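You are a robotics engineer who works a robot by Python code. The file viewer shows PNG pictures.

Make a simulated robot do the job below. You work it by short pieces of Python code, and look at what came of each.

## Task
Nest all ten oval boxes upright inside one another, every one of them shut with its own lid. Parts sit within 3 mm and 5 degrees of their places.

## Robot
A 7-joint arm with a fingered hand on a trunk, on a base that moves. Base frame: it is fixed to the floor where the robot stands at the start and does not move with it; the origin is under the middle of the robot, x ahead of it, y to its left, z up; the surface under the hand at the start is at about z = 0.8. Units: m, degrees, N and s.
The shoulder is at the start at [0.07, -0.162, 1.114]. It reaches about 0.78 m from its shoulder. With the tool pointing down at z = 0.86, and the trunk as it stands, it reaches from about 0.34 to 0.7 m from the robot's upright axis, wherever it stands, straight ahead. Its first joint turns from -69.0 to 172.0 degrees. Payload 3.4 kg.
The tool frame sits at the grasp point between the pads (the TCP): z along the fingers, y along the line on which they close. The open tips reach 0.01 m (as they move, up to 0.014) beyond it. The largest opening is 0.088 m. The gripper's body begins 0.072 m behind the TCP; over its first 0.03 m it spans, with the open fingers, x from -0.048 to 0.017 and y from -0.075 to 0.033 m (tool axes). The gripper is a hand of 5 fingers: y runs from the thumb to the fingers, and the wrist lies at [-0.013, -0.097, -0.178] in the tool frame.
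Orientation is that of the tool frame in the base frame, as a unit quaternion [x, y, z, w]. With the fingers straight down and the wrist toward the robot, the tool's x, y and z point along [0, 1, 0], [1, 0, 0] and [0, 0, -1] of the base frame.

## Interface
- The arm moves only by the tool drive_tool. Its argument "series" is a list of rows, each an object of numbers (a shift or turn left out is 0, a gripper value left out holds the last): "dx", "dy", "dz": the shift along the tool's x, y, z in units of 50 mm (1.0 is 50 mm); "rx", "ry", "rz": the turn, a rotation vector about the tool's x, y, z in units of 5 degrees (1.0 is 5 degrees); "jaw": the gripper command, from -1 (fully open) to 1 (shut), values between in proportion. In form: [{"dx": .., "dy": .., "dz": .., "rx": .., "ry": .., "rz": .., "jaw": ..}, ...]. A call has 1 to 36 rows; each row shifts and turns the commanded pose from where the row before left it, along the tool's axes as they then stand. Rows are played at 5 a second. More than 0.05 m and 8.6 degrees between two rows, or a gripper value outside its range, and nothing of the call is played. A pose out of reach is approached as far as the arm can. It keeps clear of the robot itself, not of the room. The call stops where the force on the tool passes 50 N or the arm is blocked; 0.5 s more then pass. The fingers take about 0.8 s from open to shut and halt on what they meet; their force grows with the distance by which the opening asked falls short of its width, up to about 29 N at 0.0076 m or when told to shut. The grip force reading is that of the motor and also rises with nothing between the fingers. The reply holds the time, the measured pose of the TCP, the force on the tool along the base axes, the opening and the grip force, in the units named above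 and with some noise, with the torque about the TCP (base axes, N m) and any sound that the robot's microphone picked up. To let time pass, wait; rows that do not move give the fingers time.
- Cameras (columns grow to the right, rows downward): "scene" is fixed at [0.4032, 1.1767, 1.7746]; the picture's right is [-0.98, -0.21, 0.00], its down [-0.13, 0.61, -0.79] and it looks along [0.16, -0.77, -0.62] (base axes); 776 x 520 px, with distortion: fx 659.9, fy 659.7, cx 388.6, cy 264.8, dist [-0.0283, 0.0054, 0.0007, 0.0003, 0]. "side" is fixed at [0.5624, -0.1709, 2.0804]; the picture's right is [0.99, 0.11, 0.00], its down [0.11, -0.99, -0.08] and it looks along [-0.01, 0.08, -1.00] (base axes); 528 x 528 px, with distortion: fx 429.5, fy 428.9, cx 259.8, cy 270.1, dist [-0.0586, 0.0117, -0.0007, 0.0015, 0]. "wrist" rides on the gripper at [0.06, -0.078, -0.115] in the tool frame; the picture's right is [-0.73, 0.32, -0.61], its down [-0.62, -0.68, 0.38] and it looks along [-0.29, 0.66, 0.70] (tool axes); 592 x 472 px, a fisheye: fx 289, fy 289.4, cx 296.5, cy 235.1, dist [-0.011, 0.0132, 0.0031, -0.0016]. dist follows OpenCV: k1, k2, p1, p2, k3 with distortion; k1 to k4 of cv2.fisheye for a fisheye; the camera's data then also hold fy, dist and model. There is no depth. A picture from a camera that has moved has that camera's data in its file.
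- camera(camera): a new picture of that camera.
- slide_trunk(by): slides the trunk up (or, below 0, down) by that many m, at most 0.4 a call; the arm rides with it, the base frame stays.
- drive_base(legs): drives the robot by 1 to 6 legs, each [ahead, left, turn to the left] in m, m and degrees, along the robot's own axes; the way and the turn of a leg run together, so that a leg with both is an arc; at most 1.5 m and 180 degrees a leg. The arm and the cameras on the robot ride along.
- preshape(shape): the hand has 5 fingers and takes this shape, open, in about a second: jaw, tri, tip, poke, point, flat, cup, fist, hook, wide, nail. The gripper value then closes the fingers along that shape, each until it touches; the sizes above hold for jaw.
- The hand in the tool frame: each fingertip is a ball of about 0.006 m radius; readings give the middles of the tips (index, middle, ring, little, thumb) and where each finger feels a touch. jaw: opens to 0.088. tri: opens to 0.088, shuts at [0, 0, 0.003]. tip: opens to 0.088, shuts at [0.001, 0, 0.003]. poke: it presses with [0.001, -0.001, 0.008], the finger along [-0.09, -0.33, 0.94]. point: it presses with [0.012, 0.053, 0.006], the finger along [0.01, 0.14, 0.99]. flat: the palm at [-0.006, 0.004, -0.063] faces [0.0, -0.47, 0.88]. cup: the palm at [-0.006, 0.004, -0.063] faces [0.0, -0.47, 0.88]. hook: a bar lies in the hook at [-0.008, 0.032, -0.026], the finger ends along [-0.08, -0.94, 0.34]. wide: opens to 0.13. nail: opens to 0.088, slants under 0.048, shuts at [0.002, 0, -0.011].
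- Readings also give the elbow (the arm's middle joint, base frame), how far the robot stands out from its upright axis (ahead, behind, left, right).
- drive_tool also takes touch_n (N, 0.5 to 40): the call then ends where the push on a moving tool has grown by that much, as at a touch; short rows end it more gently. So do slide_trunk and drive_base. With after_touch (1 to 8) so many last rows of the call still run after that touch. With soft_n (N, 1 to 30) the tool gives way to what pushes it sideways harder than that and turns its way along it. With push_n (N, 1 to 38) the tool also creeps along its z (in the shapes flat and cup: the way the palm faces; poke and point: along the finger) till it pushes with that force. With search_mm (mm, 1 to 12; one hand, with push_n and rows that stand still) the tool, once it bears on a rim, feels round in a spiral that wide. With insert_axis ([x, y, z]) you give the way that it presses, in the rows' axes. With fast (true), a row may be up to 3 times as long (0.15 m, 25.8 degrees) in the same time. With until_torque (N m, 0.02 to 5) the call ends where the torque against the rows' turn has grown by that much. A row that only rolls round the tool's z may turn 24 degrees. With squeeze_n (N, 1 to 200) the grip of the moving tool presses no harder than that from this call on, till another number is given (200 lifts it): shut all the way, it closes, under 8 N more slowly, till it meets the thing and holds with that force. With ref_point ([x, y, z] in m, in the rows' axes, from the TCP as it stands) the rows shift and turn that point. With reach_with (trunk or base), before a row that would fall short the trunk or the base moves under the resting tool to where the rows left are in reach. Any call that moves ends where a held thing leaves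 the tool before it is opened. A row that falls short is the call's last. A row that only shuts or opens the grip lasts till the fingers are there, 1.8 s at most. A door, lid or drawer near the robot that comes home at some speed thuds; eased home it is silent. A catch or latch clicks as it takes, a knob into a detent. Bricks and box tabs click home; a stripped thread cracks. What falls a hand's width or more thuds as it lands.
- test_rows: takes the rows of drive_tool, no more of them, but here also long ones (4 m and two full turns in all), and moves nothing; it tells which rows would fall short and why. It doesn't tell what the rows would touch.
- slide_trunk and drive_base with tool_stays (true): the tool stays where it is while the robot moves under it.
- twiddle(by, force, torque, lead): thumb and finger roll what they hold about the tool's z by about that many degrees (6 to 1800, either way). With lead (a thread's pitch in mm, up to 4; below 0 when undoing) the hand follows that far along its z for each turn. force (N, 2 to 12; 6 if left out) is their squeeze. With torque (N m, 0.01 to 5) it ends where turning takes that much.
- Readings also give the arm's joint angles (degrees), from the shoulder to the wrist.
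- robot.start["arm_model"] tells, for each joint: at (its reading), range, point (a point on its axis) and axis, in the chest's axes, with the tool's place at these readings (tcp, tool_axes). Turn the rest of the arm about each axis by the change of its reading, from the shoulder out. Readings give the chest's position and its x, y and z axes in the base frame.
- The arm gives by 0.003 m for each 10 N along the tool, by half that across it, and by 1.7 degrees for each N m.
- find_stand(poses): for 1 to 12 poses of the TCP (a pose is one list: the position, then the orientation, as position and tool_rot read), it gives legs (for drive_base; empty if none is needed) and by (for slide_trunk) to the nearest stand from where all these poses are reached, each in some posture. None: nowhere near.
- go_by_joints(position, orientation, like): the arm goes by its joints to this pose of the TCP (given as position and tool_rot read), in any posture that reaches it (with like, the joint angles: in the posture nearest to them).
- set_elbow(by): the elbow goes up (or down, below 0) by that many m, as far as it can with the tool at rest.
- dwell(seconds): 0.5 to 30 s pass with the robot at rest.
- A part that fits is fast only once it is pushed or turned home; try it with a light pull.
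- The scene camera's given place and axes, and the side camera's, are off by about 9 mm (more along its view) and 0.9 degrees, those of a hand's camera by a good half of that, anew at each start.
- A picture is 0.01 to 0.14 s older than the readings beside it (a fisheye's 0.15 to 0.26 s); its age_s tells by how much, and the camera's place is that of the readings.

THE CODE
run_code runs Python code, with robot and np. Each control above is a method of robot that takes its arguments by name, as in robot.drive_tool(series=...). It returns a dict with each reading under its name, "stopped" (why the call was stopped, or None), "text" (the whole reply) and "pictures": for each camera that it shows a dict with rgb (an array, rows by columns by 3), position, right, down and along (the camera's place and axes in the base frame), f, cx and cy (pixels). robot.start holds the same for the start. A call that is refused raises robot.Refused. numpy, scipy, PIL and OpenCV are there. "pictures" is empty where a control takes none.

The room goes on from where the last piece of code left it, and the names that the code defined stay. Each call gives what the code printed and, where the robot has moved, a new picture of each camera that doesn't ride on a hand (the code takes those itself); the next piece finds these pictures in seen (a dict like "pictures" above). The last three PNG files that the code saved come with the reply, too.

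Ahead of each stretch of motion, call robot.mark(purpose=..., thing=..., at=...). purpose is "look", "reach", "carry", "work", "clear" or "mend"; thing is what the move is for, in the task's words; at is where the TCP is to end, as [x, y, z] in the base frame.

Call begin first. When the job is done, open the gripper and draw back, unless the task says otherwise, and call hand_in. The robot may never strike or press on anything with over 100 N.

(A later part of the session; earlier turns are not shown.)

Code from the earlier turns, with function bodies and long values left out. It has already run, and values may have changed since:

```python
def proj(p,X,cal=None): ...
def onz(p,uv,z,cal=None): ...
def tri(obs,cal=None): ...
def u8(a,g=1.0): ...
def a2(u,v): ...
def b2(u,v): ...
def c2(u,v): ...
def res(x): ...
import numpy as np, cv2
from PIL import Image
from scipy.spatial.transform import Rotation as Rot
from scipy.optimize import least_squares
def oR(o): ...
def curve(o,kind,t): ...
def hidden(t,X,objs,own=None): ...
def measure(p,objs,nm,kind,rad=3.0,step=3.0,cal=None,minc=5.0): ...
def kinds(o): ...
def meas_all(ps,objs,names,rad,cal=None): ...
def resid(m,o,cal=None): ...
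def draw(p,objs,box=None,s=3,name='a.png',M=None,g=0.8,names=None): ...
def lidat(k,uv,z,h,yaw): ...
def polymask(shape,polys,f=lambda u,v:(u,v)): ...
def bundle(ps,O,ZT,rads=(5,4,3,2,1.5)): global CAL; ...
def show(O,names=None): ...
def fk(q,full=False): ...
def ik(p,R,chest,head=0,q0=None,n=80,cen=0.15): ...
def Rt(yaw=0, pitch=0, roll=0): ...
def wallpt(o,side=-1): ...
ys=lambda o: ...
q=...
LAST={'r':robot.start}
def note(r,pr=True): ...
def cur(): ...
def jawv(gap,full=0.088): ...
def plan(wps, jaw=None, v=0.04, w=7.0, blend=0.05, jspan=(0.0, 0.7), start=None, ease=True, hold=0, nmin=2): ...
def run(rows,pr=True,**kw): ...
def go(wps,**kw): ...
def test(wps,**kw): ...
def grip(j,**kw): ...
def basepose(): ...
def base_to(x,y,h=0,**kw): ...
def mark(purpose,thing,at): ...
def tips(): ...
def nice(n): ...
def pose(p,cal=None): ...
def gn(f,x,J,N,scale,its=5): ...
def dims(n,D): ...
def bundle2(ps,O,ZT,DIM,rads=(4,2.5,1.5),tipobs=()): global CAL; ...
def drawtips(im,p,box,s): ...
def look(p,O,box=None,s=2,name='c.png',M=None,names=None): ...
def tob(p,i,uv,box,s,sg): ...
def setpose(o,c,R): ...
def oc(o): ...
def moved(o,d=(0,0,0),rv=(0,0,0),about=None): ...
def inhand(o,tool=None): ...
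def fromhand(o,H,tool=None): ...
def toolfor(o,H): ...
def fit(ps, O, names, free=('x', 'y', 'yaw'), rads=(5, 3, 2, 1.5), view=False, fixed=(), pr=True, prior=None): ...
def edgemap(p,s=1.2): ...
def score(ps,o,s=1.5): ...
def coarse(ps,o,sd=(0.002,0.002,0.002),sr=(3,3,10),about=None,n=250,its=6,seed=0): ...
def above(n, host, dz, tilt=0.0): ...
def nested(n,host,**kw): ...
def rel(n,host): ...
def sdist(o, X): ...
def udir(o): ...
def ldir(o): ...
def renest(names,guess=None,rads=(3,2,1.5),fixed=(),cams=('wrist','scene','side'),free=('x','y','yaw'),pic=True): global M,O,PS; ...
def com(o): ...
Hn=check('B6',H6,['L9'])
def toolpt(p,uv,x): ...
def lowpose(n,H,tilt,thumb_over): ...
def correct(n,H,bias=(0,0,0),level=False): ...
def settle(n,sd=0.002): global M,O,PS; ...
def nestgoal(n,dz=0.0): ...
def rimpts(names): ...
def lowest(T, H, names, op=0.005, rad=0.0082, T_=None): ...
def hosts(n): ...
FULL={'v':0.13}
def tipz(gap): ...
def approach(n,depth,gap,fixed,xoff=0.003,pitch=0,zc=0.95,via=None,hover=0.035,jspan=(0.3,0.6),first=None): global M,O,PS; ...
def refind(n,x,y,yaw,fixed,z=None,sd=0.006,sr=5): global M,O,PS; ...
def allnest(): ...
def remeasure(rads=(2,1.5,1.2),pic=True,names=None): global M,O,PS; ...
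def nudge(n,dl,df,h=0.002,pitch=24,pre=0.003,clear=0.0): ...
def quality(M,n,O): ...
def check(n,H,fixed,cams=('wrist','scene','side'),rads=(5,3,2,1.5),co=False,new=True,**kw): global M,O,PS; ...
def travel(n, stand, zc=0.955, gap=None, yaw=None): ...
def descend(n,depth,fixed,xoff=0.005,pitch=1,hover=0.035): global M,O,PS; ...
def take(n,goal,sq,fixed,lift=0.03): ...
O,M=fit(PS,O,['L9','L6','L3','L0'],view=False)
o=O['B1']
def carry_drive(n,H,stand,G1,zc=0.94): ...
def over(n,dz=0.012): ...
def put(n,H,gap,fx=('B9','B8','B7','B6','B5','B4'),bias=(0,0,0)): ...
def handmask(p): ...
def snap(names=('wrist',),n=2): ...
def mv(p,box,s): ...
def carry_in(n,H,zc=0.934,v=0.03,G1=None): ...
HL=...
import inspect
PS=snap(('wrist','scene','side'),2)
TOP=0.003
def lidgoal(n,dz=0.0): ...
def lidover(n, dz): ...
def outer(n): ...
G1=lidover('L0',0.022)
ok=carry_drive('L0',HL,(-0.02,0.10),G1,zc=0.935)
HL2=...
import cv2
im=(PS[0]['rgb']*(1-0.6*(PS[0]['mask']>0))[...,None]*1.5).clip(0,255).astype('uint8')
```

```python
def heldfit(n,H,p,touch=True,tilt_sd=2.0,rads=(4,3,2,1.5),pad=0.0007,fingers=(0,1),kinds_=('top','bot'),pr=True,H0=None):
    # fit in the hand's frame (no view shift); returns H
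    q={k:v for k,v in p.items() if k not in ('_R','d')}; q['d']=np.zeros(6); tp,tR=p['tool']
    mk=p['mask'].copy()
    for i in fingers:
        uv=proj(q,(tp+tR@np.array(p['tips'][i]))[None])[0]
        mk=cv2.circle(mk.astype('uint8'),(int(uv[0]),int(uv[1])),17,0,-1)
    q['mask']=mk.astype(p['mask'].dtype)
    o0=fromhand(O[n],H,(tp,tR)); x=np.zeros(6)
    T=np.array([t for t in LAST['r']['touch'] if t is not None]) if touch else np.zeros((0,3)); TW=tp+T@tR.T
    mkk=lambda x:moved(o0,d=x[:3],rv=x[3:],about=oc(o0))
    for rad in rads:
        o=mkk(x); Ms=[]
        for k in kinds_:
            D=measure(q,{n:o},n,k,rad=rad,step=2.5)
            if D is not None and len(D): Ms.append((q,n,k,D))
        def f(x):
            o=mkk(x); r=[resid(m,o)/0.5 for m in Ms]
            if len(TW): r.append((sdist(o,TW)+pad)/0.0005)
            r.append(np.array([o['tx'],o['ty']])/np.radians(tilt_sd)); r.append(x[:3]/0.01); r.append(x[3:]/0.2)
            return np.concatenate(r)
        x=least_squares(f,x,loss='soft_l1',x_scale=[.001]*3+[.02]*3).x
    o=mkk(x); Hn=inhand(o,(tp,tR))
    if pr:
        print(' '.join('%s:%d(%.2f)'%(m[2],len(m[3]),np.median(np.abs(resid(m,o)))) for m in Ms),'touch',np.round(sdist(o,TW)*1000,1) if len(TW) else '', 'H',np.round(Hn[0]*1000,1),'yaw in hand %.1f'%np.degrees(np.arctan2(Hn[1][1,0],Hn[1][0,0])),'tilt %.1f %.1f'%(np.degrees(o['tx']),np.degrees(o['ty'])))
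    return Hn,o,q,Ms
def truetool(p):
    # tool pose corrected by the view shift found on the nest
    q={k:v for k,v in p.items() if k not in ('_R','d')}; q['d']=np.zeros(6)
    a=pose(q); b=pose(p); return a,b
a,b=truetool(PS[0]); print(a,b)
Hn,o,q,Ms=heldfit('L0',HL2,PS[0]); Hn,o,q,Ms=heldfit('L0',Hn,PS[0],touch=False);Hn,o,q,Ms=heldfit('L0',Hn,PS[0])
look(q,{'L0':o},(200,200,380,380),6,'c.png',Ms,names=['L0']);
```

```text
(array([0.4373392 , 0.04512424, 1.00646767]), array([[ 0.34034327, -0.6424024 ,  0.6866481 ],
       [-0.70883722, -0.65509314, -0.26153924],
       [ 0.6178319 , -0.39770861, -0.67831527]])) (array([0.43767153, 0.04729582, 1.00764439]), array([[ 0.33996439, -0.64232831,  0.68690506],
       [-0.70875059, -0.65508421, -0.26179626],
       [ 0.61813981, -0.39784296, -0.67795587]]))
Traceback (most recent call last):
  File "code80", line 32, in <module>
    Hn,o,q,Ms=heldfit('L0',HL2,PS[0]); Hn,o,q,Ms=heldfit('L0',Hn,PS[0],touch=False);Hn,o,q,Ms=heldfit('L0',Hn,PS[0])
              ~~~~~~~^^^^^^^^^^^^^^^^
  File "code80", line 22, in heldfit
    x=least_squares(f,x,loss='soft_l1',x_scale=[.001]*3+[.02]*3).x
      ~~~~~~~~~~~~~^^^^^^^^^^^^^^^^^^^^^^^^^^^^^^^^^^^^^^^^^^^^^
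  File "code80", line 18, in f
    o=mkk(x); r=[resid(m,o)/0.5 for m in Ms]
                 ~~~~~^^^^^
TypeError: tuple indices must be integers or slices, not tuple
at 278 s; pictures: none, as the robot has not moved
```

```python
D=measure(PS[0],{'L0':O['L0']},'L0','top',rad=3,step=2.5); print(type(D),len(D),[getattr(x,'shape',x) for x in D])
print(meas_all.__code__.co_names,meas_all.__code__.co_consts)
print(sdist(O['L0'],np.array([oc(O['L0'])])))
```

```text
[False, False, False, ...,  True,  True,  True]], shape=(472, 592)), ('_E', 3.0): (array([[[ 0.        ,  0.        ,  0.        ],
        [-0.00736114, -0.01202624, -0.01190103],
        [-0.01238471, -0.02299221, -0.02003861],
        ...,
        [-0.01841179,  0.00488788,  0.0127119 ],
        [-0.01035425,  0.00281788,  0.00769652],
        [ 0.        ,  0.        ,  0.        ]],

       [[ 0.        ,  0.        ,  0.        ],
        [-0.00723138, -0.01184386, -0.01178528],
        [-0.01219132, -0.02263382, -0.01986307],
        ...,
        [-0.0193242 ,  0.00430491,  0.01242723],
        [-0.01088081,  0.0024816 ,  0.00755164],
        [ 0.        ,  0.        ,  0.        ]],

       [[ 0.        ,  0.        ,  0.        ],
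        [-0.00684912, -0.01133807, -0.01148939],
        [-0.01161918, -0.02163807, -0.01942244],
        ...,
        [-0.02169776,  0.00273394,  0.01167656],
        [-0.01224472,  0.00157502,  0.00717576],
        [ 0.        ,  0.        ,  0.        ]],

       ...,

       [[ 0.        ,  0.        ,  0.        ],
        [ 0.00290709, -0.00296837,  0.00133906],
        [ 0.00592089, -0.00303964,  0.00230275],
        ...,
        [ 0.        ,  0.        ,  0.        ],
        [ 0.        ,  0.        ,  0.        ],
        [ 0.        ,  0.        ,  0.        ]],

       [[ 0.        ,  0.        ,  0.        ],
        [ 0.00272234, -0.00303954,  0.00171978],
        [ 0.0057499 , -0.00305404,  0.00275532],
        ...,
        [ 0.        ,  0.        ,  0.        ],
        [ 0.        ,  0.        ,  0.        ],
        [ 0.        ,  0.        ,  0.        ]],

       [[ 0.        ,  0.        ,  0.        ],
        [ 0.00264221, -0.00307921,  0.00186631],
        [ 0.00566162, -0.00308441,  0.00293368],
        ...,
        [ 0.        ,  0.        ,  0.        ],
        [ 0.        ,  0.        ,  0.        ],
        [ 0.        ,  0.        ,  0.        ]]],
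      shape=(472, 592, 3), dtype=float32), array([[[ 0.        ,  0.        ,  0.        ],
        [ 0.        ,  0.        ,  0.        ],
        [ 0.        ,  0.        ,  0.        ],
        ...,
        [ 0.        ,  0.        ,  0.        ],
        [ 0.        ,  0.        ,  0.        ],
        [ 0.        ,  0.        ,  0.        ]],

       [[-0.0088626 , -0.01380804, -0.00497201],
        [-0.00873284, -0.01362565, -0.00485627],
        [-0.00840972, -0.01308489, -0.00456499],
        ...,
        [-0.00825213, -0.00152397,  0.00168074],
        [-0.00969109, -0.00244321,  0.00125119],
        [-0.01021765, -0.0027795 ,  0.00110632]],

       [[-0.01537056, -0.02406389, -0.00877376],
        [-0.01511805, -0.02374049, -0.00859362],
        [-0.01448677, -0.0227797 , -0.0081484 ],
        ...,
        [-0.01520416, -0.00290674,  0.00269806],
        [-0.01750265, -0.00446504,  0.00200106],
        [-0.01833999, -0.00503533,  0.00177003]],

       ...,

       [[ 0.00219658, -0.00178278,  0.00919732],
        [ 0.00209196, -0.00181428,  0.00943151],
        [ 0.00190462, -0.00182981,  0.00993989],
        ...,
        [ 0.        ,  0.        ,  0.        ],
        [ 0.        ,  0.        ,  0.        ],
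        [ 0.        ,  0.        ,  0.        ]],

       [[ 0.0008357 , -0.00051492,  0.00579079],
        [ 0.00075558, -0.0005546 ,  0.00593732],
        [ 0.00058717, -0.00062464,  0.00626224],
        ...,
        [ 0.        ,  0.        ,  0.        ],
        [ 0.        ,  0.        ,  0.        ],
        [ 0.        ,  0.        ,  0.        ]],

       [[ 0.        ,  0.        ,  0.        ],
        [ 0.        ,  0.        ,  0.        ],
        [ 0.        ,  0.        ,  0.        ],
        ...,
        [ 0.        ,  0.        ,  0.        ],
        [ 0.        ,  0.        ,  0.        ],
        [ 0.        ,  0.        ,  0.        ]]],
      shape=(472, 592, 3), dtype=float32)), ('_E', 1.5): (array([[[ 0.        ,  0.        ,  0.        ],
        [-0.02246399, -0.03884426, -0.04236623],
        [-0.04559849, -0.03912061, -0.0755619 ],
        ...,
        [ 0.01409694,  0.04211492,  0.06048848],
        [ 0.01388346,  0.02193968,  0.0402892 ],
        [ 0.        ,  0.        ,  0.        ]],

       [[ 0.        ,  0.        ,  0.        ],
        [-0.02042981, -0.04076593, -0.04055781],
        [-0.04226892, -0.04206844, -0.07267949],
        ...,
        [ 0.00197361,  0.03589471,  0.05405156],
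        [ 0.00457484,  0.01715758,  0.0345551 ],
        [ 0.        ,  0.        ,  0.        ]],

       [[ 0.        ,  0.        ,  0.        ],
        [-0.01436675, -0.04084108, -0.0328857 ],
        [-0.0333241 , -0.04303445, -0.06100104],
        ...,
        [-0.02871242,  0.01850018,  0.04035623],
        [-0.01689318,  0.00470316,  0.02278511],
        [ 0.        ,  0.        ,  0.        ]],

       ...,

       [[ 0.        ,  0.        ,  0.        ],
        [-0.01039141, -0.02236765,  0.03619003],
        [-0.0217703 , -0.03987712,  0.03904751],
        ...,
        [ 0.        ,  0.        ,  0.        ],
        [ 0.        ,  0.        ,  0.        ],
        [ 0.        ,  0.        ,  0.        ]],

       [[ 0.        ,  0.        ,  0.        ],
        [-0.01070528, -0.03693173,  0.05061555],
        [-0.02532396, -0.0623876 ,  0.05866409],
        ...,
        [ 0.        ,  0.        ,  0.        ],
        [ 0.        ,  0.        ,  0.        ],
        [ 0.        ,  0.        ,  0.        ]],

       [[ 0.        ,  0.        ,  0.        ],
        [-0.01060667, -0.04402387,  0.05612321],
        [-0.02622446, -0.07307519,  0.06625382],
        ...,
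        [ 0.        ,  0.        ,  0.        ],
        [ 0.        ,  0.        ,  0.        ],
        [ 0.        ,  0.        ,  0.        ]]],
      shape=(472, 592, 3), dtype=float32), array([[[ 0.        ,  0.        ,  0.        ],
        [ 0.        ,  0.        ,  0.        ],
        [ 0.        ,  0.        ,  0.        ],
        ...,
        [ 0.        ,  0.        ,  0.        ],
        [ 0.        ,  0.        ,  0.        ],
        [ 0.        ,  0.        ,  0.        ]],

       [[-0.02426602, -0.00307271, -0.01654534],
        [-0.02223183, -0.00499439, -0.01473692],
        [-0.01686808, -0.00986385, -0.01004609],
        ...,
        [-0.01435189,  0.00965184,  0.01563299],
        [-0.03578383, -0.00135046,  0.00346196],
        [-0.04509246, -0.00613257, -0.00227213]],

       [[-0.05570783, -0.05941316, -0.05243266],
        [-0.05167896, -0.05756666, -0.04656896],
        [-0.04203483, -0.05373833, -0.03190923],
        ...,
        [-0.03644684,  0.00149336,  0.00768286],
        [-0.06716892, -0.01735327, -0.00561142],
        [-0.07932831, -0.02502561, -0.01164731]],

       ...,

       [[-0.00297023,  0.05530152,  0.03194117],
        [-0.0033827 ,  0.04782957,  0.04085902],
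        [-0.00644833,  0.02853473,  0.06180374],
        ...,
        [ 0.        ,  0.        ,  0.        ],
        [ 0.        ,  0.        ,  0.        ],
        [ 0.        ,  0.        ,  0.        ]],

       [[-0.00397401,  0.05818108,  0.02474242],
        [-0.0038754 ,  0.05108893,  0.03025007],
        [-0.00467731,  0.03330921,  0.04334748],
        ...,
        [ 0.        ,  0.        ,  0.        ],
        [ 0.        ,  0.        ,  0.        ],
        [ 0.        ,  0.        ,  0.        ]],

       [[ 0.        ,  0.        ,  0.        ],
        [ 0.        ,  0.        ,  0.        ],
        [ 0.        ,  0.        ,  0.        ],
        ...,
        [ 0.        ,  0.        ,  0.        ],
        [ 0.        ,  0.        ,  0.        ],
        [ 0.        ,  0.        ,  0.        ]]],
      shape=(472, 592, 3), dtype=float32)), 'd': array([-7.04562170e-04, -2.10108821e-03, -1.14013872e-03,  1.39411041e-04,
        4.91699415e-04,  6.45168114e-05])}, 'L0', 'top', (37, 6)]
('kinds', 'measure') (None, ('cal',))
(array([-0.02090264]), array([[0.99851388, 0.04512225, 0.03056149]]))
at 278 s; pictures: none, as the robot has not moved
```

```python
def zeroview(p):
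    q={k:v for k,v in p.items() if k not in ('_R','d')}; q['d']=np.zeros(6); return q
def heldfit(n,H,p,touch=True,tilt_sd=2.0,rads=(4,3,2,1.5),pad=0.0007,fingers=(0,1),kinds_=('top','bot'),pr=True):
    q=zeroview(p); tp,tR=p['tool']
    mk=p['mask'].astype('uint8')
    for i in fingers:
        uv=proj(q,(tp+tR@np.array(p['tips'][i]))[None])[0]
        mk=cv2.circle(mk,(int(uv[0]),int(uv[1])),17,0,-1)
    q['mask']=mk>0
    o0=fromhand(O[n],H,(tp,tR)); x=np.zeros(6)
    T=np.array([t for t in LAST['r']['touch'] if t is not None]) if touch else np.zeros((0,3)); TW=tp+T@tR.T
    mkk=lambda x:moved(o0,d=x[:3],rv=x[3:],about=oc(o0))
    for rad in rads:
        o=mkk(x); Ms=[]
        for k in kinds_:
            m=measure(q,{n:o},n,k,rad=rad,step=2.5)
            if m is not None and len(m[3]): Ms.append(m)
        def f(x):
            o=mkk(x); r=[resid(m,o)/0.5 for m in Ms]
            if len(TW): r.append((sdist(o,TW)[0]+pad)/0.0005)
            r.append(np.array([o['tx'],o['ty']])/np.radians(tilt_sd)); r.append(x[:3]/0.01); r.append(x[3:]/0.2)
            return np.concatenate(r)
        x=least_squares(f,x,loss='soft_l1',x_scale=[.001]*3+[.02]*3).x
    o=mkk(x); Hn=inhand(o,(tp,tR))
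    if pr:
        print(' '.join('%s:%d(%.2f)'%(m[2],len(m[3]),np.median(np.abs(resid(m,o)))) for m in Ms),'touch',np.round(sdist(o,TW)[0]*1000,1) if len(TW) else '', 'H',np.round(Hn[0]*1000,1),'yaw in hand %.1f'%np.degrees(np.arctan2(Hn[1][1,0],Hn[1][0,0])),'tilt %.1f %.1f'%(np.degrees(o['tx']),np.degrees(o['ty'])))
    return Hn,o,q,Ms
def truetool(p):
    (ca,Ra),(cb,Rb)=pose(zeroview(p)),pose(p); tp,tR=p['tool']
    if abs(Ra[2,2]-p['along'][2])>0.05: Ra,Rb=Ra.T,Rb.T
    D=Rb@Ra.T
    return cb+D@(tp-ca),D@tR
print(PS[0]['along'],PS[0]['right'])
Hn,o,q,Ms=heldfit('L0',HL2,PS[0]); _=heldfit('L0',Hn,PS[0],touch=False);Hn,o,q,Ms=heldfit('L0',Hn,PS[0])
print(truetool(PS[0])[0]-PS[0]['tool'][0])
look(q,{'L0':o},(200,200,380,380),6,'c.png',Ms,names=['L0']);
```

```text
[ 0.6812 -0.258  -0.6852] [ 0.3476 -0.7097  0.6128]
top:39(0.18) bot:21(0.21) touch [-0.  -1.4 -0.8  0.3] H [-7.1 -0.8 -3.3] yaw in hand 4.2 tilt -6.1 -0.6
top:56(0.12) bot:24(0.07) touch  H [-8.8  3.8  4.6] yaw in hand 2.7 tilt -1.5 -1.7
top:56(0.22) bot:23(0.40) touch [-1.  -2.  -1.   1.1] H [-7.4 -0.2 -0.9] yaw in hand 8.2 tilt -5.2 0.7
[0.00037478 0.0021324  0.00122669]
at 278 s; pictures: c.png
```

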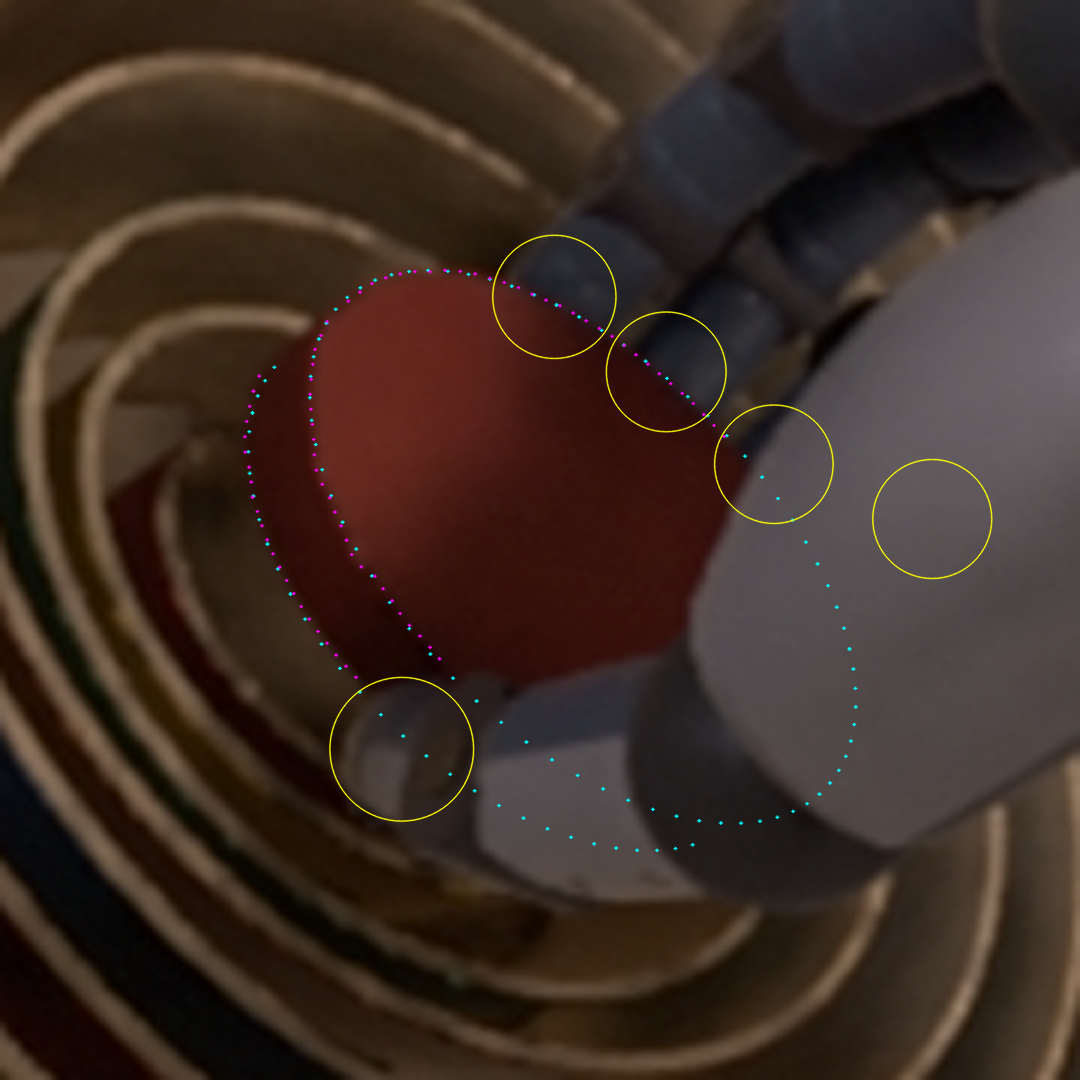

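```python
def worldfit(n,o0,PS_,touch=True,tilt_sd=2.0,rads=(3,2,1.5),pad=0.0005,fingers=(0,1),size=0.0,tsd=0.0005,pr=True,others=(),usecams=('wrist','scene','side')):
    p=PS_[0]; tp,tR=truetool(p); qs=[]
    for p_ in PS_:
        if p_['name'] not in usecams: continue
        q=dict(p_)
        if p_['name']=='wrist':
            mk=p_['mask'].astype('uint8')
            for i in fingers:
                uv=proj(q,(tp+tR@np.array(p_['tips'][i]))[None])[0]; mk=cv2.circle(mk,(int(uv[0]),int(uv[1])),17,0,-1)
            q['mask']=mk>0
        qs.append(q)
    T=np.array([t for t in LAST['r']['touch'] if t is not None]).reshape(-1,3) if touch else np.zeros((0,3)); TW=tp+T@tR.T
    def mkk(x):
        o=moved(o0,d=x[:3],rv=x[3:6],about=oc(o0)); o=dict(o); o['a']=o0['a']+x[6]; o['b']=o0['b']+x[7]; o['h']=o0['h']+x[8]; return o
    x=np.zeros(9)
    for rad in rads:
        o=mkk(x); Ms=[]
        for q in qs:
            for k in ('top','bot'):
                m=measure(q,dict({m_:O[m_] for m_ in others},**{n:o}),n,k,rad=rad if q['name']=='wrist' else min(rad,1.5),step=2.5 if q['name']=='wrist' else 1.5)
                if m is not None and len(m[3]): Ms.append(m)
        def f(x):
            o=mkk(x); r=[resid(m,o)/0.4 for m in Ms]
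            if len(TW): r.append((sdist(o,TW)[0]+pad)/tsd)
            r.append(np.array([o['tx'],o['ty']])/np.radians(tilt_sd)); r.append(x[:3]/0.01); r.append(x[3:6]/0.2); r.append(x[6:]/max(size,1e-6))
            return np.concatenate(r)
        s=least_squares(f,x,loss='soft_l1',x_scale=[.001]*3+[.02]*3+[.001]*3); x=s.x
    o=mkk(x); Hn=inhand(o,(tp,tR))
    if pr:
        print(' '.join('%s/%s:%d(%.2f)'%(m[0]['name'][:2],m[2],len(m[3]),np.median(np.abs(resid(m,o)))) for m in Ms),'touch',np.round(sdist(o,TW)[0]*1000,1) if len(TW) else '', 'H',np.round(Hn[0]*1000,1),'sd',np.round(np.sqrt(np.diag(np.linalg.inv(s.jac.T@s.jac)))*1000,1)); show({n:o},[n])
    return o,Hn,Ms
PS=snap(('wrist','scene','side'),4)
O,M=fit(PS,dict(O,L0=fromhand(O['L0'],Hn)),['B9'],view=True,fixed=['B%d'%k for k in range(2,9)],rads=(3,2,1.5))
print([np.round(p.get('d',np.zeros(6))*1000,1) for p in PS])
o0=fromhand(O['L0'],Hn,truetool(PS[0]))
o1,H1_,Ms=worldfit('L0',o0,PS,size=0.003)
o2,H2_,Ms2=worldfit('L0',o1,PS,size=0.003,touch=False)
o3,H3_,Ms3=worldfit('L0',o1,PS,size=0.003,usecams=('wrist',))
look(PS[1],{'L0':o1},(405,220,465,280),16,'a.png',Ms,names=['L0']);
Image.fromarray((PS[1]['rgb'][220:280,405:465]*1.5).clip(0,255).astype('uint8')).resize((960,960),Image.BICUBIC).save('b.png')
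look(PS[0],{'L0':o1},(200,200,380,380),6,'c.png',Ms,names=['L0']);
```

```text
wr/B9/rim:93(0.13) sc/B9/rim:58(0.16) sc/B9/bot:39(0.07) si/B9/rim:70(0.10)
B9 x 0.5271 y -0.0130 z 0.9135 yaw 85.9  len 262.2 wid 199.8 h 113.7 tilt 0.0 0.0
view [array([-0.7, -2.1, -1.1,  0. ,  0.7,  0.1])]
[array([-0.7, -2.1, -1.1,  0. ,  0.7,  0.1]), array([0., 0., 0., 0., 0., 0.]), array([0., 0., 0., 0., 0., 0.])]
wr/top:56(0.15) wr/bot:23(0.04) sc/top:26(0.18) sc/bot:7(0.09) touch [-0.  -1.3 -0.5  0.8] H [-5.6 -0.4 -1.5] sd [ 0.2  0.4  0.3 11.5 17.9 15.1  0.4  0.2  0.3]
L0 x 0.5242 y -0.0119 z 0.8935 yaw 90.6  len 61.1 wid 41.1 h 11.2 tilt -1.8 0.7
wr/top:56(0.15) wr/bot:23(0.05) sc/top:24(0.13) sc/bot:7(0.12) touch  H [-5.9 -0.2 -1.2] sd [ 0.4  0.6  0.5 15.2 22.4 21.3  0.6  0.4  0.4]
L0 x 0.5245 y -0.0121 z 0.8932 yaw 91.2  len 61.4 wid 41.3 h 11.2 tilt -1.5 1.0
wr/top:56(0.14) wr/bot:24(0.05) touch [ 0.4 -1.1 -0.3 -0.1] H [-4.9 -0.9 -2.5] sd [ 0.4  0.6  0.6 17.8 26.8 37.   0.6  0.3  0.5]
L0 x 0.5237 y -0.0112 z 0.8945 yaw 94.0  len 60.5 wid 41.6 h 10.5 tilt -0.3 2.5
at 278 s; pictures: a.png, b.png, c.png
```

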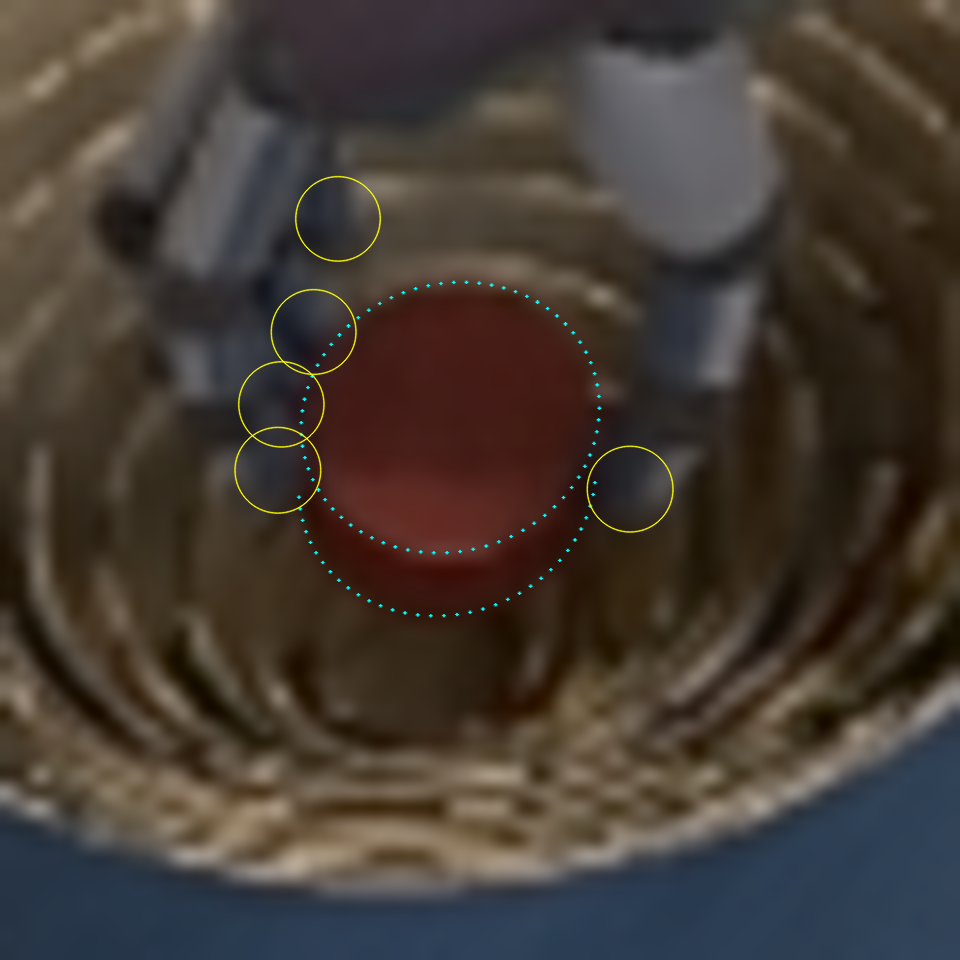

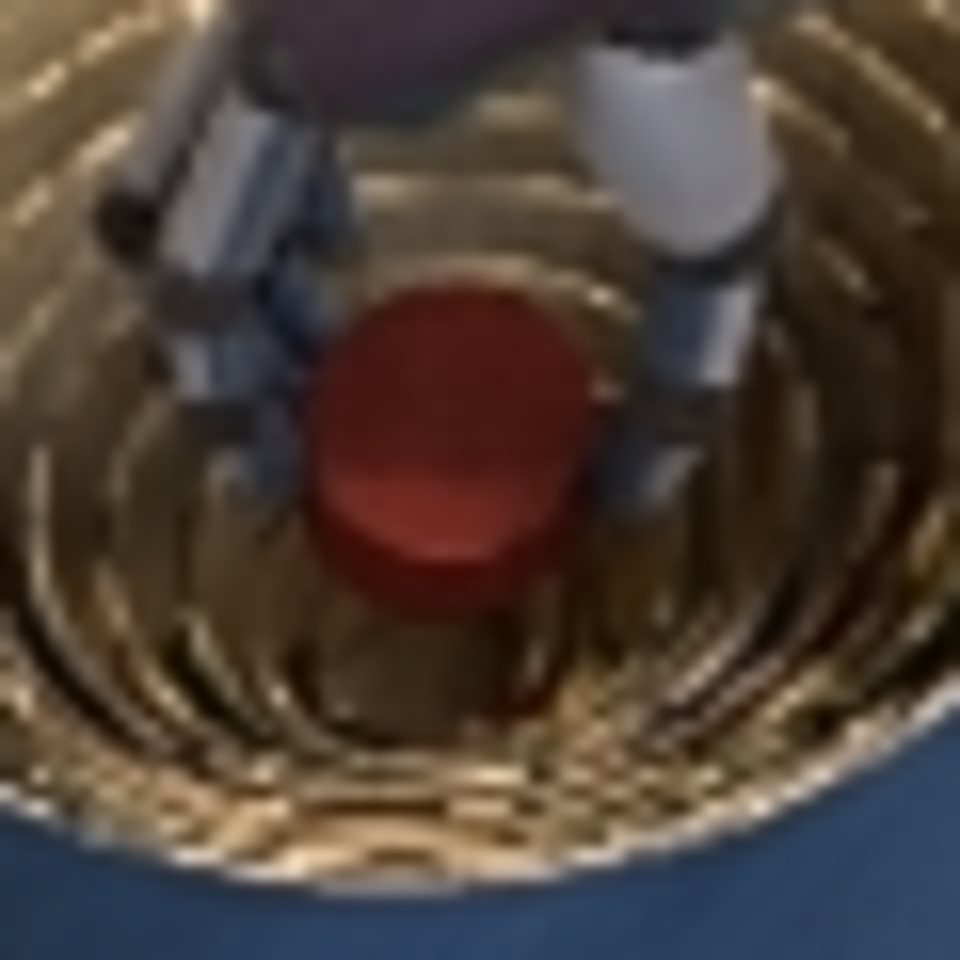

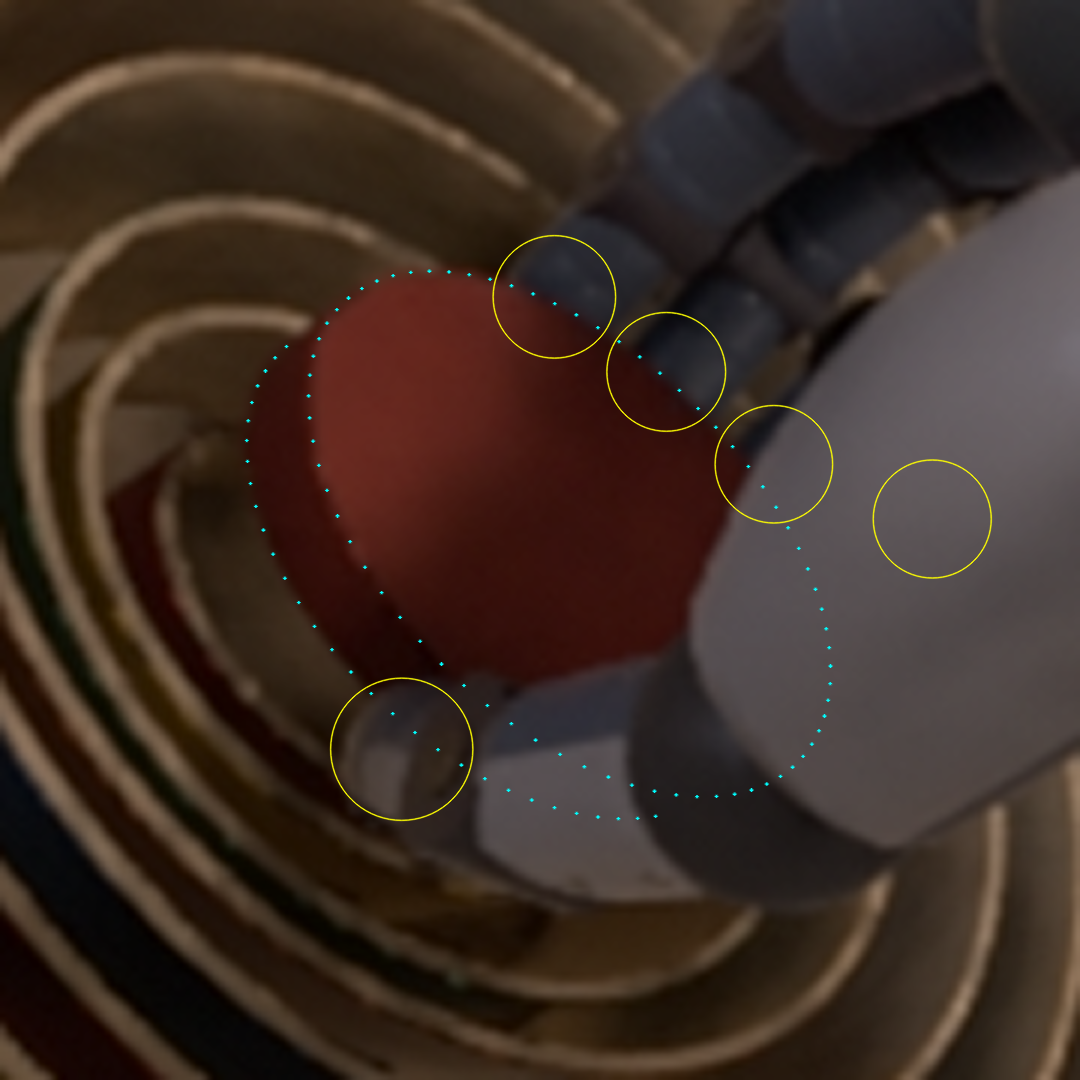

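```python
O['L0']=o1; HL=H1_
O['L0'].update(a=0.0306,b=0.0206,h=0.0112)
Q,Mq=fit(PS,O,['B0','B1'],view=True,fixed=['B%d'%k for k in range(2,10)],rads=(2,1.5,1.2))
G=lidgoal('L0'); T=lowest(G,HL,outer('L0'),op=0.004,rad=0.008); print('lower edge above rim',(T['z']-T['h']-O['B0']['z'])*1000)
def tomove(n,T,level=1.0):
    # tool pose (as commanded) that takes the held thing from its measured pose O[n] to T
    o=O[n]; p,R=cur(); Ro,RT=oR(o),oR(T)
    if (Ro[:,0]@RT[:,0])<0: RT=RT@np.diag([-1,-1,1])
    rv=Rot.from_matrix(RT@Ro.T).as_rotvec()*[level,level,1]; D=Rot.from_rotvec(rv).as_matrix()
    tp=truetool(PS[0])[0]
    return oc(T)+D@(tp-oc(o))+(p-tp),D@R
pT,RT=tomove('L0',T,0.7); print(pT,cur()[0])
mark('carry',nice('L0'),pT)
r=go([(pT,RT)],v=0.008,hold=2,squeeze_n=2)
def relid(n,H,fixed=None,size=0.0,n_=3,**kw):
    global PS,O,M,Ms
    PS=snap(('wrist','scene','side'),n_); k=int(n[1]); fx=fixed or ['B%d'%j for j in range(min(k+2,9),10)]
    O,M=fit(PS,dict(O,**{n:fromhand(O[n],H)}),fx[-1:],view=True,fixed=fx[:-1],rads=(3,2,1.5),pr=False)
    o,Hn,Ms=worldfit(n,fromhand(O[n],H,truetool(PS[0])),PS,size=size,**kw); O[n]=o; rel(n,'B'+n[1]); print('view',np.round(PS[0]['d']*1000,1))
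    return Hn
HL=relid('L0',HL)
look(PS[0],O,(170,150,400,380),5,'c.png',M,names=['L0','B0','B1','B2']);
```

```text
wr/B0/rim:23(0.17) wr/B1/rim:49(0.15) sc/B0/rim:4(0.43) sc/B1/rim:4(0.47)
B0 x 0.5245 y -0.0124 z 0.8561 yaw 89.8  len 55.7 wid 33.7 h 19.0 tilt 0.0 0.0
B1 x 0.5250 y -0.0114 z 0.8625 yaw 89.7  len 78.7 wid 52.2 h 29.5 tilt 0.0 0.0
view [array([-0.7, -2.1, -1.1,  0. ,  0.5,  0. ])]
lower edge above rim 14.76407253299794
[ 0.52444057 -0.0084179   0.87949763] [ 0.524  -0.0084  0.8908]
t 278.7 pos [0.5251, -0.0086, 0.8818] yaw -1.0 pitch 1.6 roll 1.3 F [1.4, 0.0, 0.7] T [-0.01, -0.01, 0.0] gap 0.0368 ff 2.3 
   q [94.2, 41.0, -108.8, 108.7, 47.8, -63.0, 84.2] chest [-0.0216, 0.1025, 1.121] ['mean force: [0.17, 0.17, -0.29]', 'touch: [[0.0041, 0.0185, 0.0034], [-0.0091, 0.0188, 0.0029], [-0.0217, 0.016, 0.0], -, [-0.0001, -0.0211, 0.0028]]', "joints allow a turn about the tool's z of: [100.0, -40.0]"]
wr/top:57(0.10) wr/bot:22(0.09) sc/top:21(0.15) sc/bot:8(0.11) touch [-0.7 -0.6  0.4 -0.1] H [-3.8 -0.8  0.8] sd [ 0.2  0.1  0.3  7.7  5.3 12.8  0.   0.   0. ]
L0 x 0.5246 y -0.0118 z 0.8826 yaw 86.9  len 61.2 wid 41.2 h 11.2 tilt -1.2 1.0
L0 in B0: along long 0.2 mm, toward far side 0.3 mm, dz 26.5, yaw 0.0, tilt -1.2 1.0
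view [ 0.5 -1.4 -1.2 -0.7  1.1 -2.9]
at 279 s; pictures: scene, side, c.png
```

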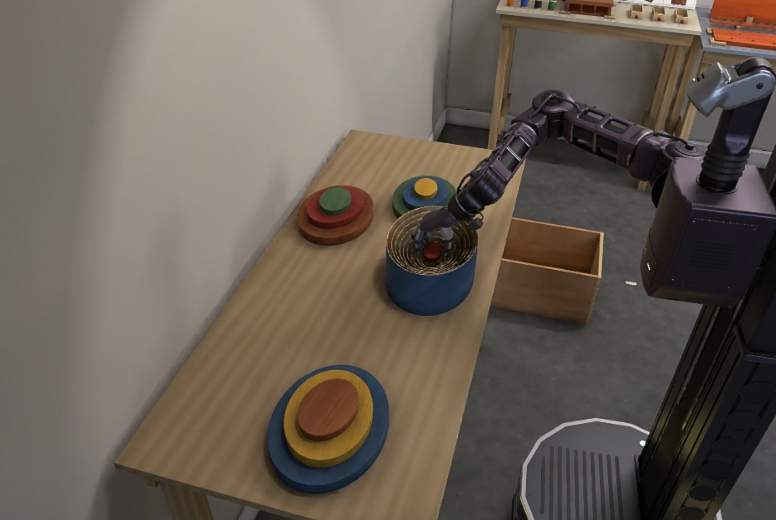

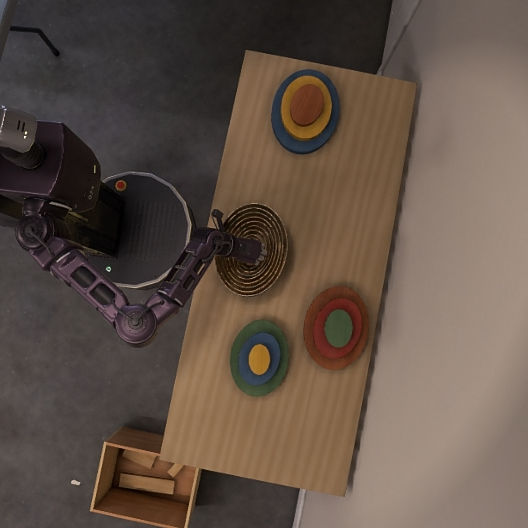

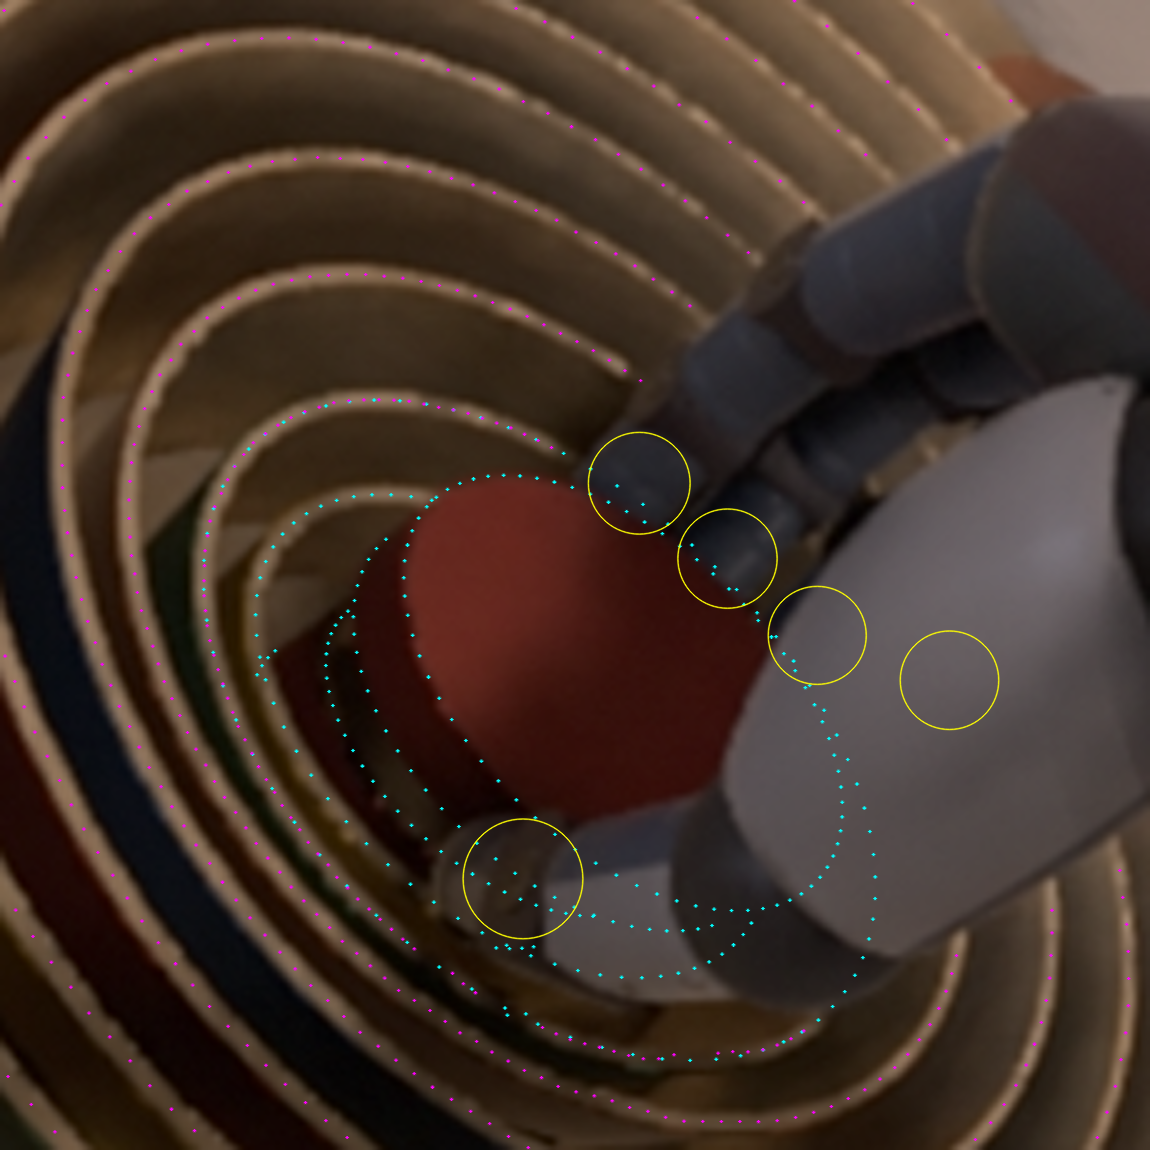

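```python
T=dict(lidgoal('L0'),z=O['B0']['z']+0.0105+O['L0']['h'],yaw=np.radians(88))
pT,RT=tomove('L0',T,0.5)
r=go([(pT,RT)],v=0.005,hold=1)
mark('clear',nice('L0'),pT)
r=grip(jawv(0.043,FULL['v']))
PS=snap(('wrist','scene','side'),3)
Image.fromarray((PS[0]['rgb'][150:380,170:400]*1.5).clip(0,255).astype('uint8')).resize((1150,1150),Image.LANCZOS).save('a.png')
Image.fromarray((PS[1]['rgb'][220:280,405:465]*1.5).clip(0,255).astype('uint8')).resize((960,960),Image.BICUBIC).save('b.png')
def lidcheck(n,g=None,size=0.0,tilt_sd=6,co=True,pic=True,box=(150,130,420,400),s=4):
    global O,M,Ms
    k=int(n[1]); fx=['B%d'%j for j in range(min(k+1,9),10)]
    O[n]=g or lidgoal(n)
    O,M=fit(PS,O,fx[-1:],view=True,fixed=fx[:-1],rads=(3,2,1.5),pr=False)
    g=O[n]
    if co: g=coarse(PS,g,sd=(.002,.002,.003),sr=(5,5,3))
    o,_,Ms=worldfit(n,g,PS,touch=False,size=size,tilt_sd=tilt_sd,fingers=(),others=fx); O[n]=o; rel(n,'B'+n[1])
    if pic: look(PS[0],O,box,s,'c.png',None,names=[n]+fx[:2])
lidcheck('L0')
```

```text
t 279.6 pos [0.524, -0.009, 0.8779] yaw -0.0 pitch 1.9 roll 2.0 F [-0.1, -0.6, -0.2] T [0.0, 0.0, -0.02] gap 0.0367 ff 1.8 
   q [93.5, 41.7, -108.8, 109.0, 46.7, -61.5, 83.8] chest [-0.0216, 0.1024, 1.1209] ['touch: [[0.0048, 0.0191, 0.003], [-0.0091, 0.0185, 0.003], [-0.0225, 0.0157, -0.0001], -, [-0.0005, -0.0219, 0.0023]]', "joints allow a turn about the tool's z of: [100.0, -40.0]"]
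t 280.4 pos [0.524, -0.0091, 0.878] yaw -0.0 pitch 1.9 roll 2.0 F [0.1, 0.7, 0.1] T [-0.02, 0.04, 0.0] gap 0.0406 ff 0.2 
   q [93.5, 41.7, -108.8, 109.0, 46.7, -61.5, 83.8] chest [-0.0216, 0.1025, 1.1209] ['mean force: [0.3, 0.05, -0.01]', 'touch: [-, -, -, -, [0.0039, -0.0338, 0.0075]]', "joints allow a turn about the tool's z of: [100.0, -40.0]"]
wr/top:29(0.23) wr/bot:9(0.21) sc/top:12(0.52) touch  H [ 1.3 -3.5 11. ] sd [ 0.6  0.2  0.8 17.5 15.6 31.3  0.   0.   0. ]
L0 x 0.5210 y -0.0062 z 0.8669 yaw 83.9  len 61.2 wid 41.2 h 11.2 tilt 11.5 -3.2
L0 in B0: along long 5.5 mm, toward far side -3.6 mm, dz 10.8, yaw -2.9, tilt 11.5 -3.2
at 280 s; pictures: scene, side, a.png, b.png, c.png
```

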